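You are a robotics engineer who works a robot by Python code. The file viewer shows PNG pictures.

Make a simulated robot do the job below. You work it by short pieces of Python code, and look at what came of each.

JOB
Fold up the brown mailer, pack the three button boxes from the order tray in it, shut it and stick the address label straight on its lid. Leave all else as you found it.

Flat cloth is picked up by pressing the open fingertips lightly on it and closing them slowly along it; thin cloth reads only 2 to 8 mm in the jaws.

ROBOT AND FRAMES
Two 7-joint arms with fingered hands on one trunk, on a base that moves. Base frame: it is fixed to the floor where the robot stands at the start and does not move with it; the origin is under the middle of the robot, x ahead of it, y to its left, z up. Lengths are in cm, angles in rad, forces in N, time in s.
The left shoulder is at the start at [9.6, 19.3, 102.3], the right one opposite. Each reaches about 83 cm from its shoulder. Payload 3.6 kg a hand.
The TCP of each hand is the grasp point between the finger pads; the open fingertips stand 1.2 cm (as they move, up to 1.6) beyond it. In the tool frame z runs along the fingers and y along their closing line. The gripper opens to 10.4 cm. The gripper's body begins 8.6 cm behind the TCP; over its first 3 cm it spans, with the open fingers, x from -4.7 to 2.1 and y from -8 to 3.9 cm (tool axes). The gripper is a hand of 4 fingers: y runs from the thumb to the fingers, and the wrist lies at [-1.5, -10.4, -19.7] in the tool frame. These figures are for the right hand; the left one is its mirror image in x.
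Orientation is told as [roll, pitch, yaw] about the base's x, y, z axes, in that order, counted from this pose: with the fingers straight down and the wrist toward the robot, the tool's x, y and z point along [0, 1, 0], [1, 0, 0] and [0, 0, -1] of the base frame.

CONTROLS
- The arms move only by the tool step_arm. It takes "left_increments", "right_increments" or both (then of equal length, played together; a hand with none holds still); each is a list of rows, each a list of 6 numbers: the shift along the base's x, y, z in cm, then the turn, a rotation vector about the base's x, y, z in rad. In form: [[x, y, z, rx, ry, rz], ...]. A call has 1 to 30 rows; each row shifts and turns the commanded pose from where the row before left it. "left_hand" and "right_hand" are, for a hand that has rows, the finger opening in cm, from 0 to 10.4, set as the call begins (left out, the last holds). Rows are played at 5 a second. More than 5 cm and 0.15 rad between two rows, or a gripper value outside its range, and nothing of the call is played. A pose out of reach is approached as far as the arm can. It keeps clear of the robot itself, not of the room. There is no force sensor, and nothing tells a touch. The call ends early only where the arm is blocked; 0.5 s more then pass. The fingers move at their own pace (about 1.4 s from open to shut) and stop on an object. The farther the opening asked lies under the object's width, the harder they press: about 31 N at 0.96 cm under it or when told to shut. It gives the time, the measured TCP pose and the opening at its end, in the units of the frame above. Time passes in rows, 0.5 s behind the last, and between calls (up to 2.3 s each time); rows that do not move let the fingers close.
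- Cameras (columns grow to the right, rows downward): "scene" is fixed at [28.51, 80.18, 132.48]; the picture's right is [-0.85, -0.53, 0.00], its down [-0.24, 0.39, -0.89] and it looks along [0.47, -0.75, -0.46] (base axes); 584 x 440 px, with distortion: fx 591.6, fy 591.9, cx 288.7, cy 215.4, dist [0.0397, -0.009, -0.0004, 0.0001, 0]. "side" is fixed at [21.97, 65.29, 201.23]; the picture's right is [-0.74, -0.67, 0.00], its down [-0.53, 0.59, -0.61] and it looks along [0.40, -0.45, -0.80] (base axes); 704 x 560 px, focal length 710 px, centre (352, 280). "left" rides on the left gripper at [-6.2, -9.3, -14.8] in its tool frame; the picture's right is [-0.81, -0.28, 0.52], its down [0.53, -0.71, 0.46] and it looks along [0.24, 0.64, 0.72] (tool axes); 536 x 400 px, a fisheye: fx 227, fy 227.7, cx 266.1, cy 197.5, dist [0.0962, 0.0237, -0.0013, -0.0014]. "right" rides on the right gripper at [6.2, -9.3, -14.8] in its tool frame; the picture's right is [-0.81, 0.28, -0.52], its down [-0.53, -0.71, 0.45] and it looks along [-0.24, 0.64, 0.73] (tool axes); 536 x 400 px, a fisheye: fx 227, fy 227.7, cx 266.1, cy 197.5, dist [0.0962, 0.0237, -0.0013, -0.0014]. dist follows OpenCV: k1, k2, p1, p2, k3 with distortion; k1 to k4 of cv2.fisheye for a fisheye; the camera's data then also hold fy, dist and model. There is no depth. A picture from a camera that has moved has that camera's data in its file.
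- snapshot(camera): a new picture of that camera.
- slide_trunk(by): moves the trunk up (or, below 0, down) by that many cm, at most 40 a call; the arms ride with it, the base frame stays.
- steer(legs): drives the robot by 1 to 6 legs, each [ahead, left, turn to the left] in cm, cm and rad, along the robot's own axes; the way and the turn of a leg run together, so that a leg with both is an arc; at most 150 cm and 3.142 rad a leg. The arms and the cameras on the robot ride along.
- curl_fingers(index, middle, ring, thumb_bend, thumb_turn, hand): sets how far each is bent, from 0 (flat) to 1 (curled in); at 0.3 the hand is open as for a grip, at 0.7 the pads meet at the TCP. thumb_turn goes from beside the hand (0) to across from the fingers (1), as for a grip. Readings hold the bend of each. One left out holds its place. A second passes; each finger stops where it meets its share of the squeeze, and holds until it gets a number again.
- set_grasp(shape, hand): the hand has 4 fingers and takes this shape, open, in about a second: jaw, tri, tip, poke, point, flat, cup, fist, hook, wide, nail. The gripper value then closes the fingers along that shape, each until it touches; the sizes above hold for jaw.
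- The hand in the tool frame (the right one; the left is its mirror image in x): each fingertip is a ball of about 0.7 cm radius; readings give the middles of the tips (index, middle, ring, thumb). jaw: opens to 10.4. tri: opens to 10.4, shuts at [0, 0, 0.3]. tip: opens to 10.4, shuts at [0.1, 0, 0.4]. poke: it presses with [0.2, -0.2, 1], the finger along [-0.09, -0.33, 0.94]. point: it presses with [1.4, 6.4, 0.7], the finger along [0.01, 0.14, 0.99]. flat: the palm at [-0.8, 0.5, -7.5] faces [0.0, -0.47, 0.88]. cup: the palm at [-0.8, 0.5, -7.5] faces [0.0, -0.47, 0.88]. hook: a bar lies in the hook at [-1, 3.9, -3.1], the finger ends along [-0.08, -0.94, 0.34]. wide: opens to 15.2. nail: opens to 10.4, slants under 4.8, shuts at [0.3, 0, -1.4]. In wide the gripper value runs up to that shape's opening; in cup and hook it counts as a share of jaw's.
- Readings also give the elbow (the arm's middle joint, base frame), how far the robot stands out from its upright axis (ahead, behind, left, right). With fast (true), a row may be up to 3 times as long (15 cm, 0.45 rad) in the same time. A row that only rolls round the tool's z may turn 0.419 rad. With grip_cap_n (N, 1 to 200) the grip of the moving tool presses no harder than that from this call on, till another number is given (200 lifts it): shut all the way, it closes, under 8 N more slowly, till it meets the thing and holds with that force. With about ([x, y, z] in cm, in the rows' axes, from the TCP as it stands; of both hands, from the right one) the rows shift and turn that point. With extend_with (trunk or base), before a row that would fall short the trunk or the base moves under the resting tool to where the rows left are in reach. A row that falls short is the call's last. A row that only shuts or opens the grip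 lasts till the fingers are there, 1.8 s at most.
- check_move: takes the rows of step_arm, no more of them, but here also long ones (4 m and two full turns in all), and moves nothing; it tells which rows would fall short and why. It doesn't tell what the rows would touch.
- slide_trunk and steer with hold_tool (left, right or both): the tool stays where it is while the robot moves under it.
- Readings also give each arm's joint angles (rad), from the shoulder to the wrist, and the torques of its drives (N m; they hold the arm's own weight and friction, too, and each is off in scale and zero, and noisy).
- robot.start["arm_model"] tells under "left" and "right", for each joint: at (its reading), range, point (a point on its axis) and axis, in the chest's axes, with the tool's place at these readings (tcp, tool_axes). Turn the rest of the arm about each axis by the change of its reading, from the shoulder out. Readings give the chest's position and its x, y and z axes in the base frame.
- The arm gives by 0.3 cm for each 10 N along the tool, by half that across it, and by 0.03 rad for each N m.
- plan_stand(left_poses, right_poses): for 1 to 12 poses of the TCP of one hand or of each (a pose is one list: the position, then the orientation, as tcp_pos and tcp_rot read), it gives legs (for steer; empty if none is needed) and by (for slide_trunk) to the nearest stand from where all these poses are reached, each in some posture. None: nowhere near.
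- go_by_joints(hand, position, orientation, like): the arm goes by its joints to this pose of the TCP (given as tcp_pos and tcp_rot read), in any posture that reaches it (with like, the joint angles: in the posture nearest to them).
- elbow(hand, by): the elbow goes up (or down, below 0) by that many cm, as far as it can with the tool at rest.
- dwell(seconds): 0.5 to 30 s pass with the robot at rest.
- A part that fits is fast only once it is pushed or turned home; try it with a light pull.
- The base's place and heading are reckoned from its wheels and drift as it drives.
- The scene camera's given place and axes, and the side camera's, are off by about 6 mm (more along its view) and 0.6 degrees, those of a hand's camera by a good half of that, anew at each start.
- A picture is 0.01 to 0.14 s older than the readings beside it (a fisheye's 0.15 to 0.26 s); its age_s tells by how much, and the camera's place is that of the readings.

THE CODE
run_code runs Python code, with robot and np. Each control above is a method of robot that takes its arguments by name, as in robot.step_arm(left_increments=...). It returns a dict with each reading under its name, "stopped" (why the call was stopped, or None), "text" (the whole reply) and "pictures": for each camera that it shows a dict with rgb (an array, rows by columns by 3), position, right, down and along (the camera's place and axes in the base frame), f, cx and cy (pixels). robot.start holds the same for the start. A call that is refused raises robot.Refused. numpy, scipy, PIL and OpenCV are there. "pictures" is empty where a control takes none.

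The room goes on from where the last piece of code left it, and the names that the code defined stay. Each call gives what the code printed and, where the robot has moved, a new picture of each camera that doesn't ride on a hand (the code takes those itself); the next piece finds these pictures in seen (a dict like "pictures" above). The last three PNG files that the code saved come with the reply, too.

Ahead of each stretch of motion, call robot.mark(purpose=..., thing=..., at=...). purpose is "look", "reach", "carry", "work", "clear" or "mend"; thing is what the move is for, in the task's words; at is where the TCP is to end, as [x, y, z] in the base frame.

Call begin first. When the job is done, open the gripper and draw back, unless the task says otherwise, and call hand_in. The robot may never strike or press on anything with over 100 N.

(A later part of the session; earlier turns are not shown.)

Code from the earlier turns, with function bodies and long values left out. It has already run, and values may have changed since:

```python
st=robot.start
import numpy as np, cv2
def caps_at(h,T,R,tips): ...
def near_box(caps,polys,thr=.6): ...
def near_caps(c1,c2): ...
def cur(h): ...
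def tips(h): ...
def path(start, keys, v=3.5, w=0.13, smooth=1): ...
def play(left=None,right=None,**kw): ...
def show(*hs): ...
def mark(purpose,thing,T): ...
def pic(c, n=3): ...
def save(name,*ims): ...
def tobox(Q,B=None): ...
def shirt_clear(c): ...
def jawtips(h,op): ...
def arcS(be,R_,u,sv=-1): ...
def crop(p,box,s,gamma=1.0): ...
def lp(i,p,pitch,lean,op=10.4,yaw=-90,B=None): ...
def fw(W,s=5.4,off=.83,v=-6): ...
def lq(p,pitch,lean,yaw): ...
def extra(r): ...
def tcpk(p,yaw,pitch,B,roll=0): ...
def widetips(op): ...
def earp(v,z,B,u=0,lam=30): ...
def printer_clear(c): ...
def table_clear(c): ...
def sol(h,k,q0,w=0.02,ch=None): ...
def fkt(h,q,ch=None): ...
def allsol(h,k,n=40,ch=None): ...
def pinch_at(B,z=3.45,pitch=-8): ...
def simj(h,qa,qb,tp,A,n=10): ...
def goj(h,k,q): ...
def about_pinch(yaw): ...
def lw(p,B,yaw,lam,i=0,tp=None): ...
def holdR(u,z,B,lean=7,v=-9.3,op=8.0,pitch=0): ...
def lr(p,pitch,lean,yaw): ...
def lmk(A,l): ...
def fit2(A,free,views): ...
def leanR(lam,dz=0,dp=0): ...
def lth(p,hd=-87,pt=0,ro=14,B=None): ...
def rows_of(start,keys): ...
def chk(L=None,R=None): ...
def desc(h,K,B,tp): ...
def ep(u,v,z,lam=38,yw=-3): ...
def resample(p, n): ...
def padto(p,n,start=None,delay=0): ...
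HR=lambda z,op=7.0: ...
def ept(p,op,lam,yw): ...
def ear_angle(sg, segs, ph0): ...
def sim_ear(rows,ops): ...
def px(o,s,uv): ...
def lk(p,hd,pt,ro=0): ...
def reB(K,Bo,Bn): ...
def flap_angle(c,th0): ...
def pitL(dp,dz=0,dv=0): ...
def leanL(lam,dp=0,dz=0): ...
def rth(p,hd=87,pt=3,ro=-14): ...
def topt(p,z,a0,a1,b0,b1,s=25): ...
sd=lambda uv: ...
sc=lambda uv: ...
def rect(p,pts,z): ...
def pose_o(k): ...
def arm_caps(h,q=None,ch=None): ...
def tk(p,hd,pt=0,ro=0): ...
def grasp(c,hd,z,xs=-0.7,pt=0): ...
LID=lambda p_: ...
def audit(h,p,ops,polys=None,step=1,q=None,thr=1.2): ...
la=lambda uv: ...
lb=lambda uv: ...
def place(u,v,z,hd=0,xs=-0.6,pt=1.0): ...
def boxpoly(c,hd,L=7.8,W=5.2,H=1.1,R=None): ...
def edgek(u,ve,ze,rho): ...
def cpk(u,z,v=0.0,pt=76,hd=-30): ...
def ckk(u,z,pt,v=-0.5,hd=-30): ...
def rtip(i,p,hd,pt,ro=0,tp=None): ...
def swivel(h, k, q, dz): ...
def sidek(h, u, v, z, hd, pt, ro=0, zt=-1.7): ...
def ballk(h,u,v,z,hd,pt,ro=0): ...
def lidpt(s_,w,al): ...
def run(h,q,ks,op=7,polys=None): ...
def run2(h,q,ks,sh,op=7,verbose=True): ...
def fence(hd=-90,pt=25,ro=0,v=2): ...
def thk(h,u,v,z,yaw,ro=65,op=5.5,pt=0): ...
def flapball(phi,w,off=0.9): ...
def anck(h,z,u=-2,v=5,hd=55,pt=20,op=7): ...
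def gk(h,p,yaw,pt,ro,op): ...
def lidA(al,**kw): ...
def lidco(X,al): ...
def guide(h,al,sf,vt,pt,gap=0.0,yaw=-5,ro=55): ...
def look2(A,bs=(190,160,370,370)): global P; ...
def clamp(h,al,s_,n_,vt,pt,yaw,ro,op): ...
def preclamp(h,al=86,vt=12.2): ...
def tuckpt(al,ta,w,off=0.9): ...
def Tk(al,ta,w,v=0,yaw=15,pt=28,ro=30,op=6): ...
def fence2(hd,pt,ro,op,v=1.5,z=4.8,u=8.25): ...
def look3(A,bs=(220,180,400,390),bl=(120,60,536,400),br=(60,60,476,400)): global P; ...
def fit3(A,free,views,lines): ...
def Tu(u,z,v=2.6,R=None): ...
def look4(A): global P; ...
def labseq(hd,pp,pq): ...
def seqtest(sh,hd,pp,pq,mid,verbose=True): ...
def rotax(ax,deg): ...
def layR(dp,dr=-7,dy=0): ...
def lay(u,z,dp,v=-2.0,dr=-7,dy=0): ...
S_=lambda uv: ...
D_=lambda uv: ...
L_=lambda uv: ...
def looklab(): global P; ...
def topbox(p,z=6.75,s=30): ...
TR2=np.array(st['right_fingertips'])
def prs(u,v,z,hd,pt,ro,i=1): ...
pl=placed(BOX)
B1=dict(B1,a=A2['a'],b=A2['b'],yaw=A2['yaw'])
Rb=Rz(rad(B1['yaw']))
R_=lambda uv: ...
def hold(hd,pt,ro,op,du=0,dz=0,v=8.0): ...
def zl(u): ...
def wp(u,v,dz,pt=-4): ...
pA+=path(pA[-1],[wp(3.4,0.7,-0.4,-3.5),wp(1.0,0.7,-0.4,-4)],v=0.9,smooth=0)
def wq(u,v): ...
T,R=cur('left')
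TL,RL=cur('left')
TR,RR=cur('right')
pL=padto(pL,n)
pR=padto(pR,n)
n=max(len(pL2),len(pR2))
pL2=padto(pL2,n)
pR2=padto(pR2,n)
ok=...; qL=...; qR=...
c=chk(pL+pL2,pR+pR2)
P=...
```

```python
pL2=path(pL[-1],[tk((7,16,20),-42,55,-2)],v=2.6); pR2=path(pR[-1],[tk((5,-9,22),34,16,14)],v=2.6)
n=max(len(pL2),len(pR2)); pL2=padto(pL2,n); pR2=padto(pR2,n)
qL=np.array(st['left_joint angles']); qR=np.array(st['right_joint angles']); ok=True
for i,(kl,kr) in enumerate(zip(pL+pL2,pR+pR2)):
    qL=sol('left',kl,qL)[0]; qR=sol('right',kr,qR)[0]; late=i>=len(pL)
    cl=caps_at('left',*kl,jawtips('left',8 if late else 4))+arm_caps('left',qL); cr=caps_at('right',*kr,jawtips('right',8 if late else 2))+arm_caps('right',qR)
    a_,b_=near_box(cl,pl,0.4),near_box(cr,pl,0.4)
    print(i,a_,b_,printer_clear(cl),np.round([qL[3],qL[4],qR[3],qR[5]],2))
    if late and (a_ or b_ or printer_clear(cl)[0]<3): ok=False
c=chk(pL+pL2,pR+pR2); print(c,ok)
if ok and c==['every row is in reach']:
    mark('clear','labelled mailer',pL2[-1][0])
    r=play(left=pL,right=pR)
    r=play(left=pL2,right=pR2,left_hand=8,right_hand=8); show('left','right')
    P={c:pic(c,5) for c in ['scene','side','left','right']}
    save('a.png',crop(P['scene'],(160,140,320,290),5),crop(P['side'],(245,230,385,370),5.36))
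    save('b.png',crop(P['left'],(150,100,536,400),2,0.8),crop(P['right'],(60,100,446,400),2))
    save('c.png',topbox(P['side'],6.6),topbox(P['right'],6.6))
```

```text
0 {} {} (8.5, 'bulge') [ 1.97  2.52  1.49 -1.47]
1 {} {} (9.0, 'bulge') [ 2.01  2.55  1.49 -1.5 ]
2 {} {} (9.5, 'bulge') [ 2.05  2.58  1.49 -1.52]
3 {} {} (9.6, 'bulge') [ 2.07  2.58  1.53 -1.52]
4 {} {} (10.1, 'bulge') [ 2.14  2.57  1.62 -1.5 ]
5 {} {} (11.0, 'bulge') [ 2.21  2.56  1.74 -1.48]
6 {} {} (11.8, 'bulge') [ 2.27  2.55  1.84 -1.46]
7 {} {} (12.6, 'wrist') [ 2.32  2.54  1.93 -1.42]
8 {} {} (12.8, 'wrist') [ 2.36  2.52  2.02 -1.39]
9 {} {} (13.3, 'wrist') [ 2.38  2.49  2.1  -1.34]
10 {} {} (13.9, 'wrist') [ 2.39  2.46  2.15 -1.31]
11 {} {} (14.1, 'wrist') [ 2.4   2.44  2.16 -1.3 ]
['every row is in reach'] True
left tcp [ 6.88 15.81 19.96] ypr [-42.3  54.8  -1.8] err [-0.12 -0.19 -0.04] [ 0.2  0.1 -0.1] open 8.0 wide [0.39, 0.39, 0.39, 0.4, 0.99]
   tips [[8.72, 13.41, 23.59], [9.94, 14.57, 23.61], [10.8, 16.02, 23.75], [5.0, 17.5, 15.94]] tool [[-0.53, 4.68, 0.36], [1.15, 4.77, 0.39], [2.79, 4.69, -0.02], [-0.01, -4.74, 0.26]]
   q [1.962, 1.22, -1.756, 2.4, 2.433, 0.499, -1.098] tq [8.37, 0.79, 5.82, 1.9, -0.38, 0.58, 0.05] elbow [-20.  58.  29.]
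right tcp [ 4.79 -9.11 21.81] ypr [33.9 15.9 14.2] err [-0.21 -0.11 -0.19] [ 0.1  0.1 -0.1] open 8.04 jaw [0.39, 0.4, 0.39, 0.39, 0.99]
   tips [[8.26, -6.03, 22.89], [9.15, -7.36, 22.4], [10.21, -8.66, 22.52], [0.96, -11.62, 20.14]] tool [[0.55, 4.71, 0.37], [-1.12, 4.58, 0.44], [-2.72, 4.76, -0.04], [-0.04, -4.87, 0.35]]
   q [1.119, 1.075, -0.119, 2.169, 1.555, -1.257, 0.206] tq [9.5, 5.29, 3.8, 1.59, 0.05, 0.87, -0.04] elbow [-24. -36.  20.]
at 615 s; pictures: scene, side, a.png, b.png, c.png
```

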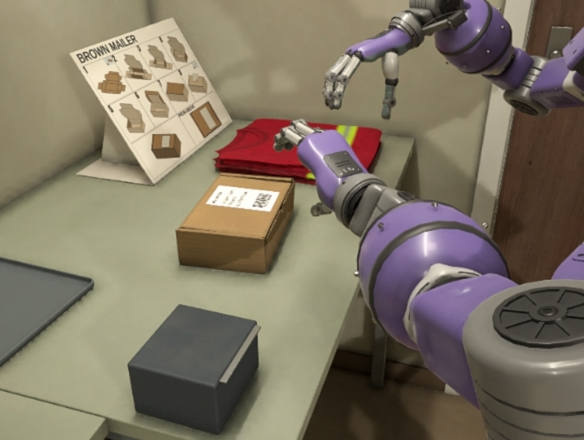

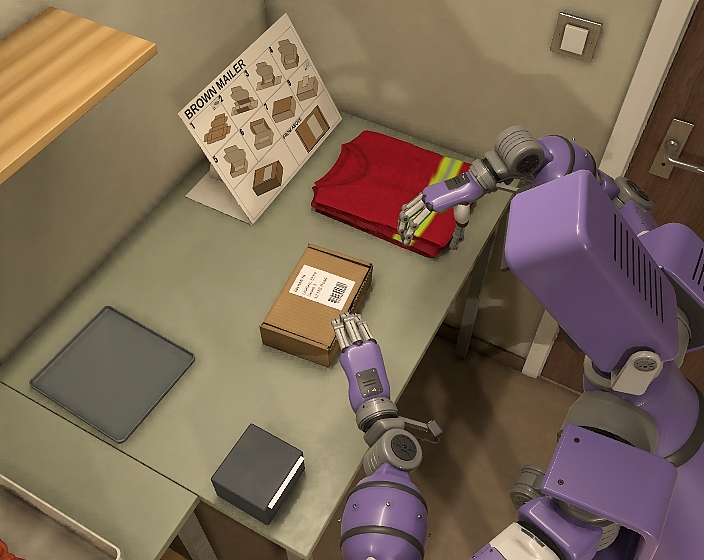

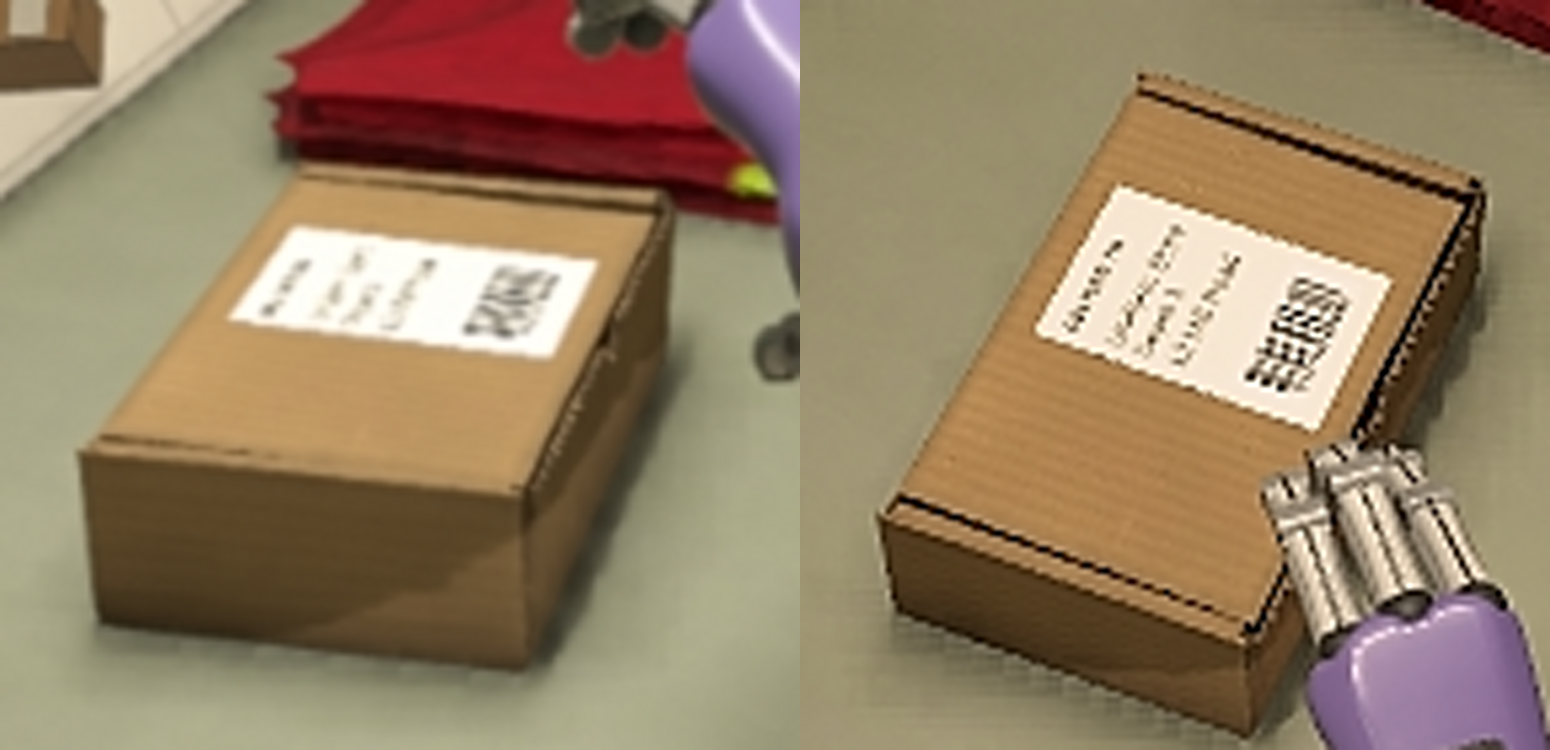

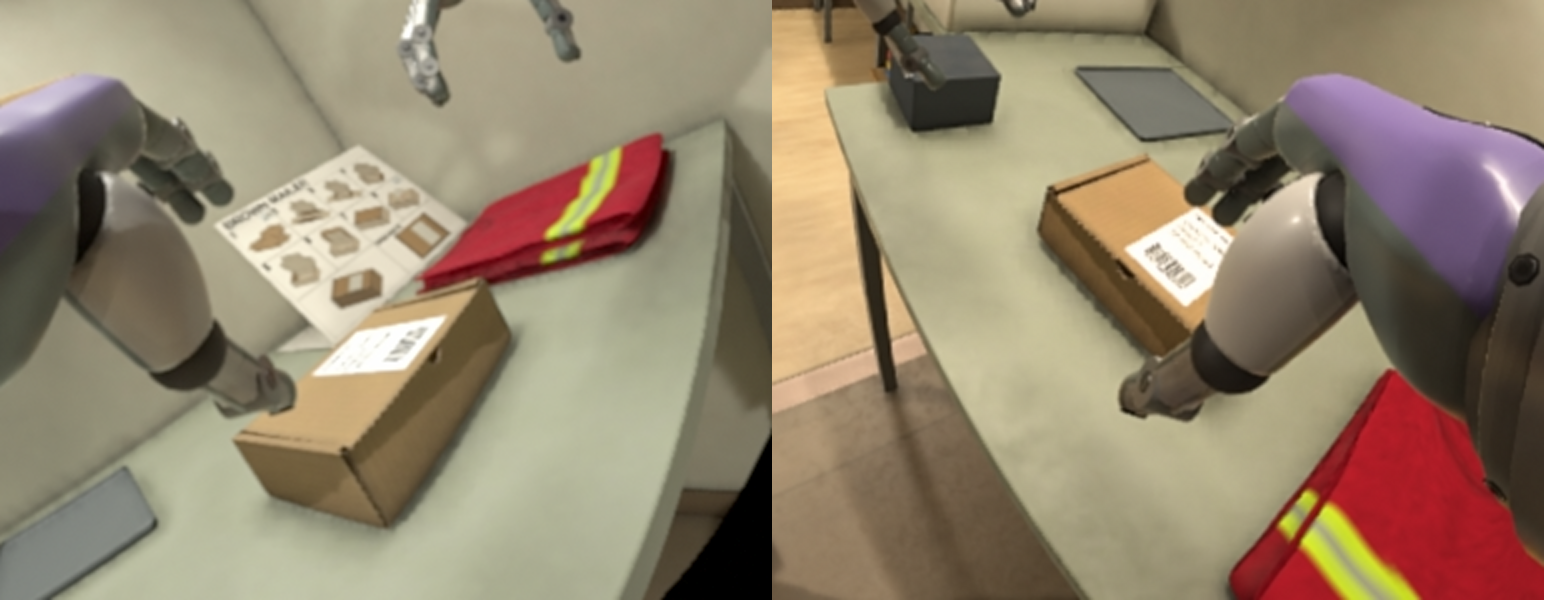

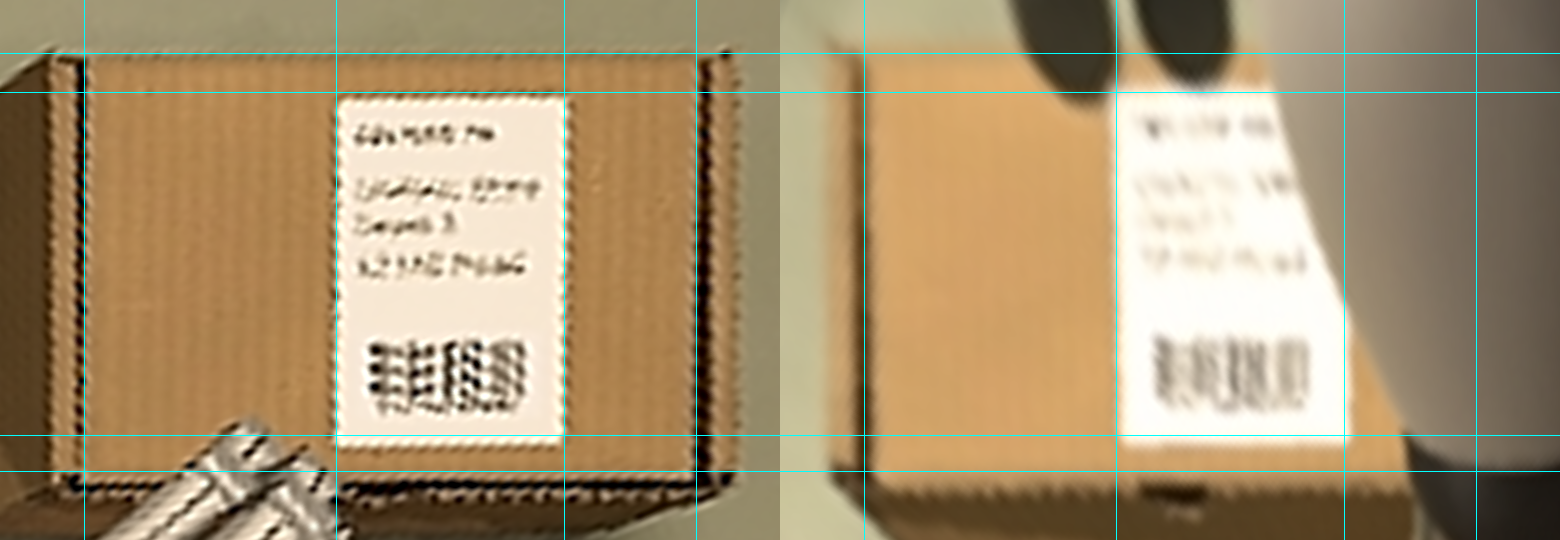

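```python
s0=robot.start['pictures']
a=np.array(s0['side']['rgb']).astype(np.uint8); b=np.array(P['side']['rgb']).astype(np.uint8)
save('a.png',a,b); save('b.png',cv2.resize(((a.astype(int)+b)//2).astype(np.uint8),None,fx=1.8,fy=1.8))
```

```text
at 615 s; pictures: a.png, b.png
```

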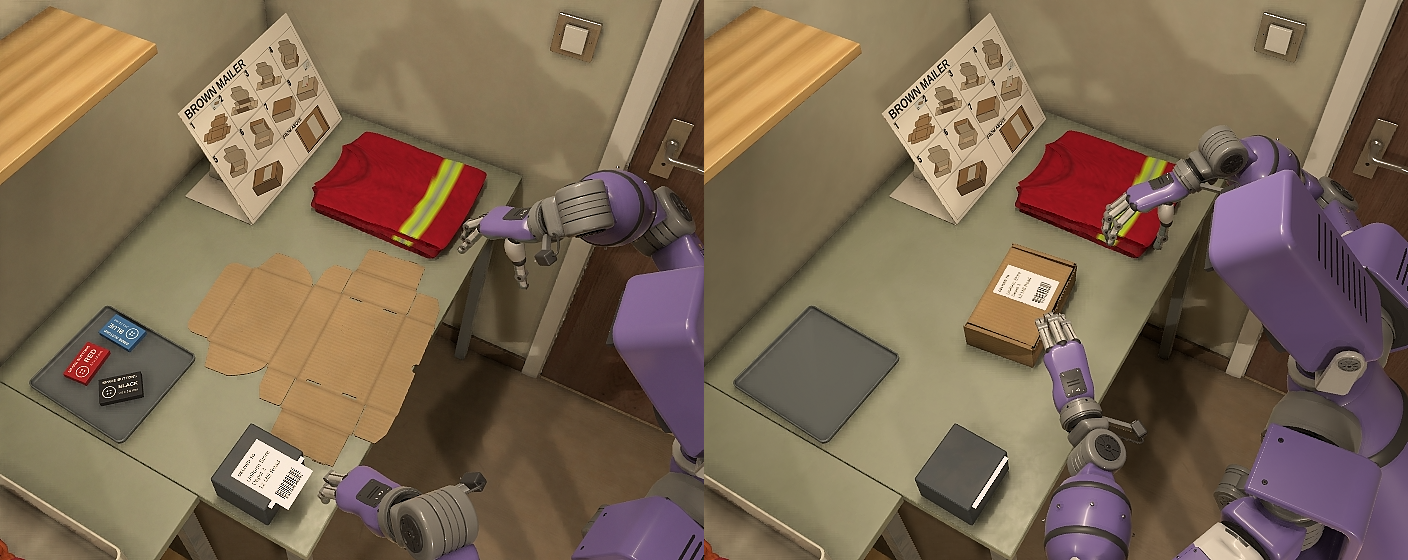

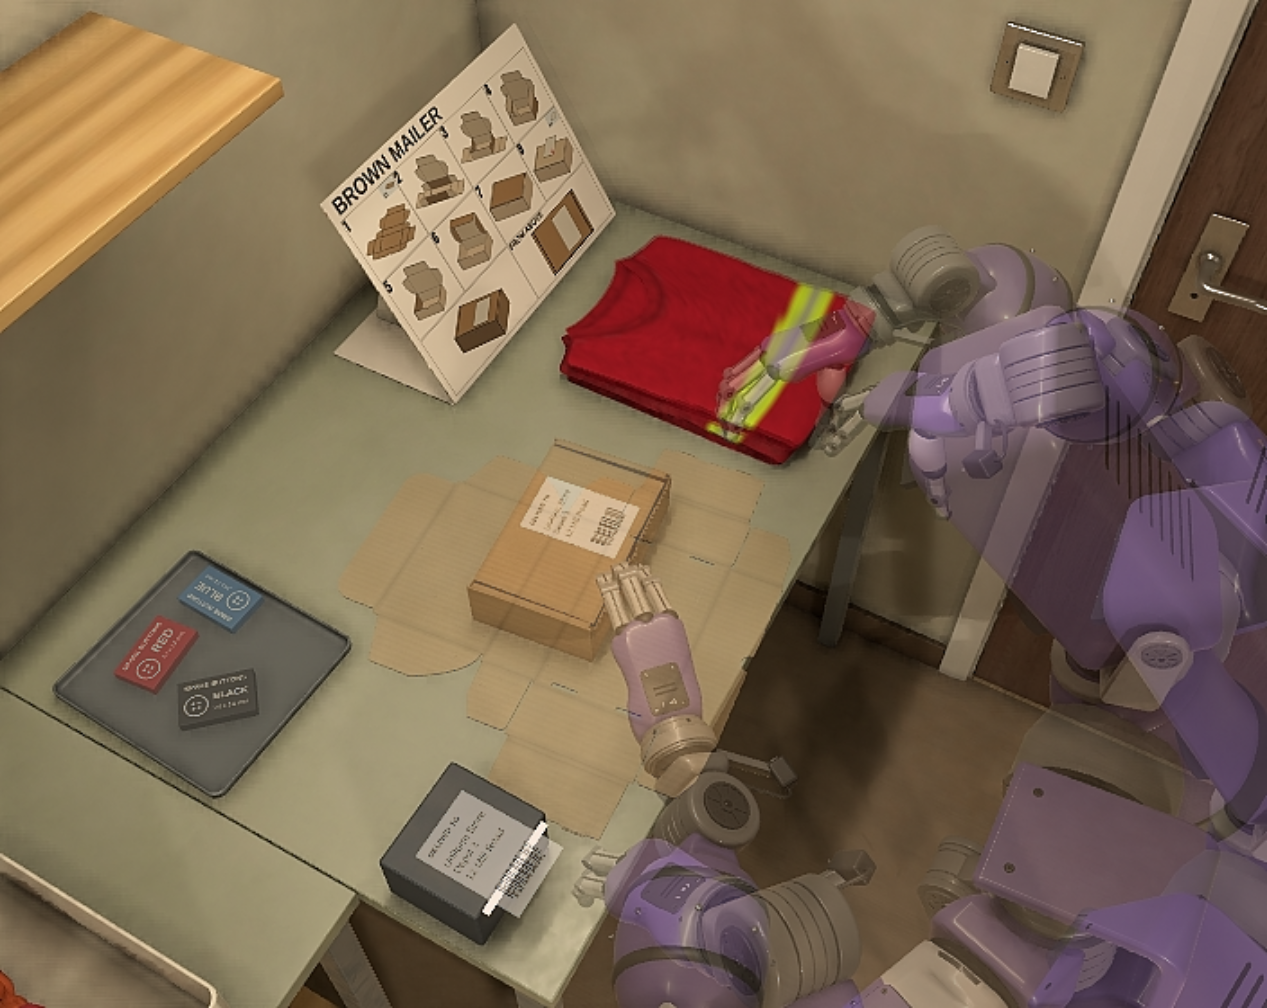

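Request:
hand_in()

```text
Handed in.
```

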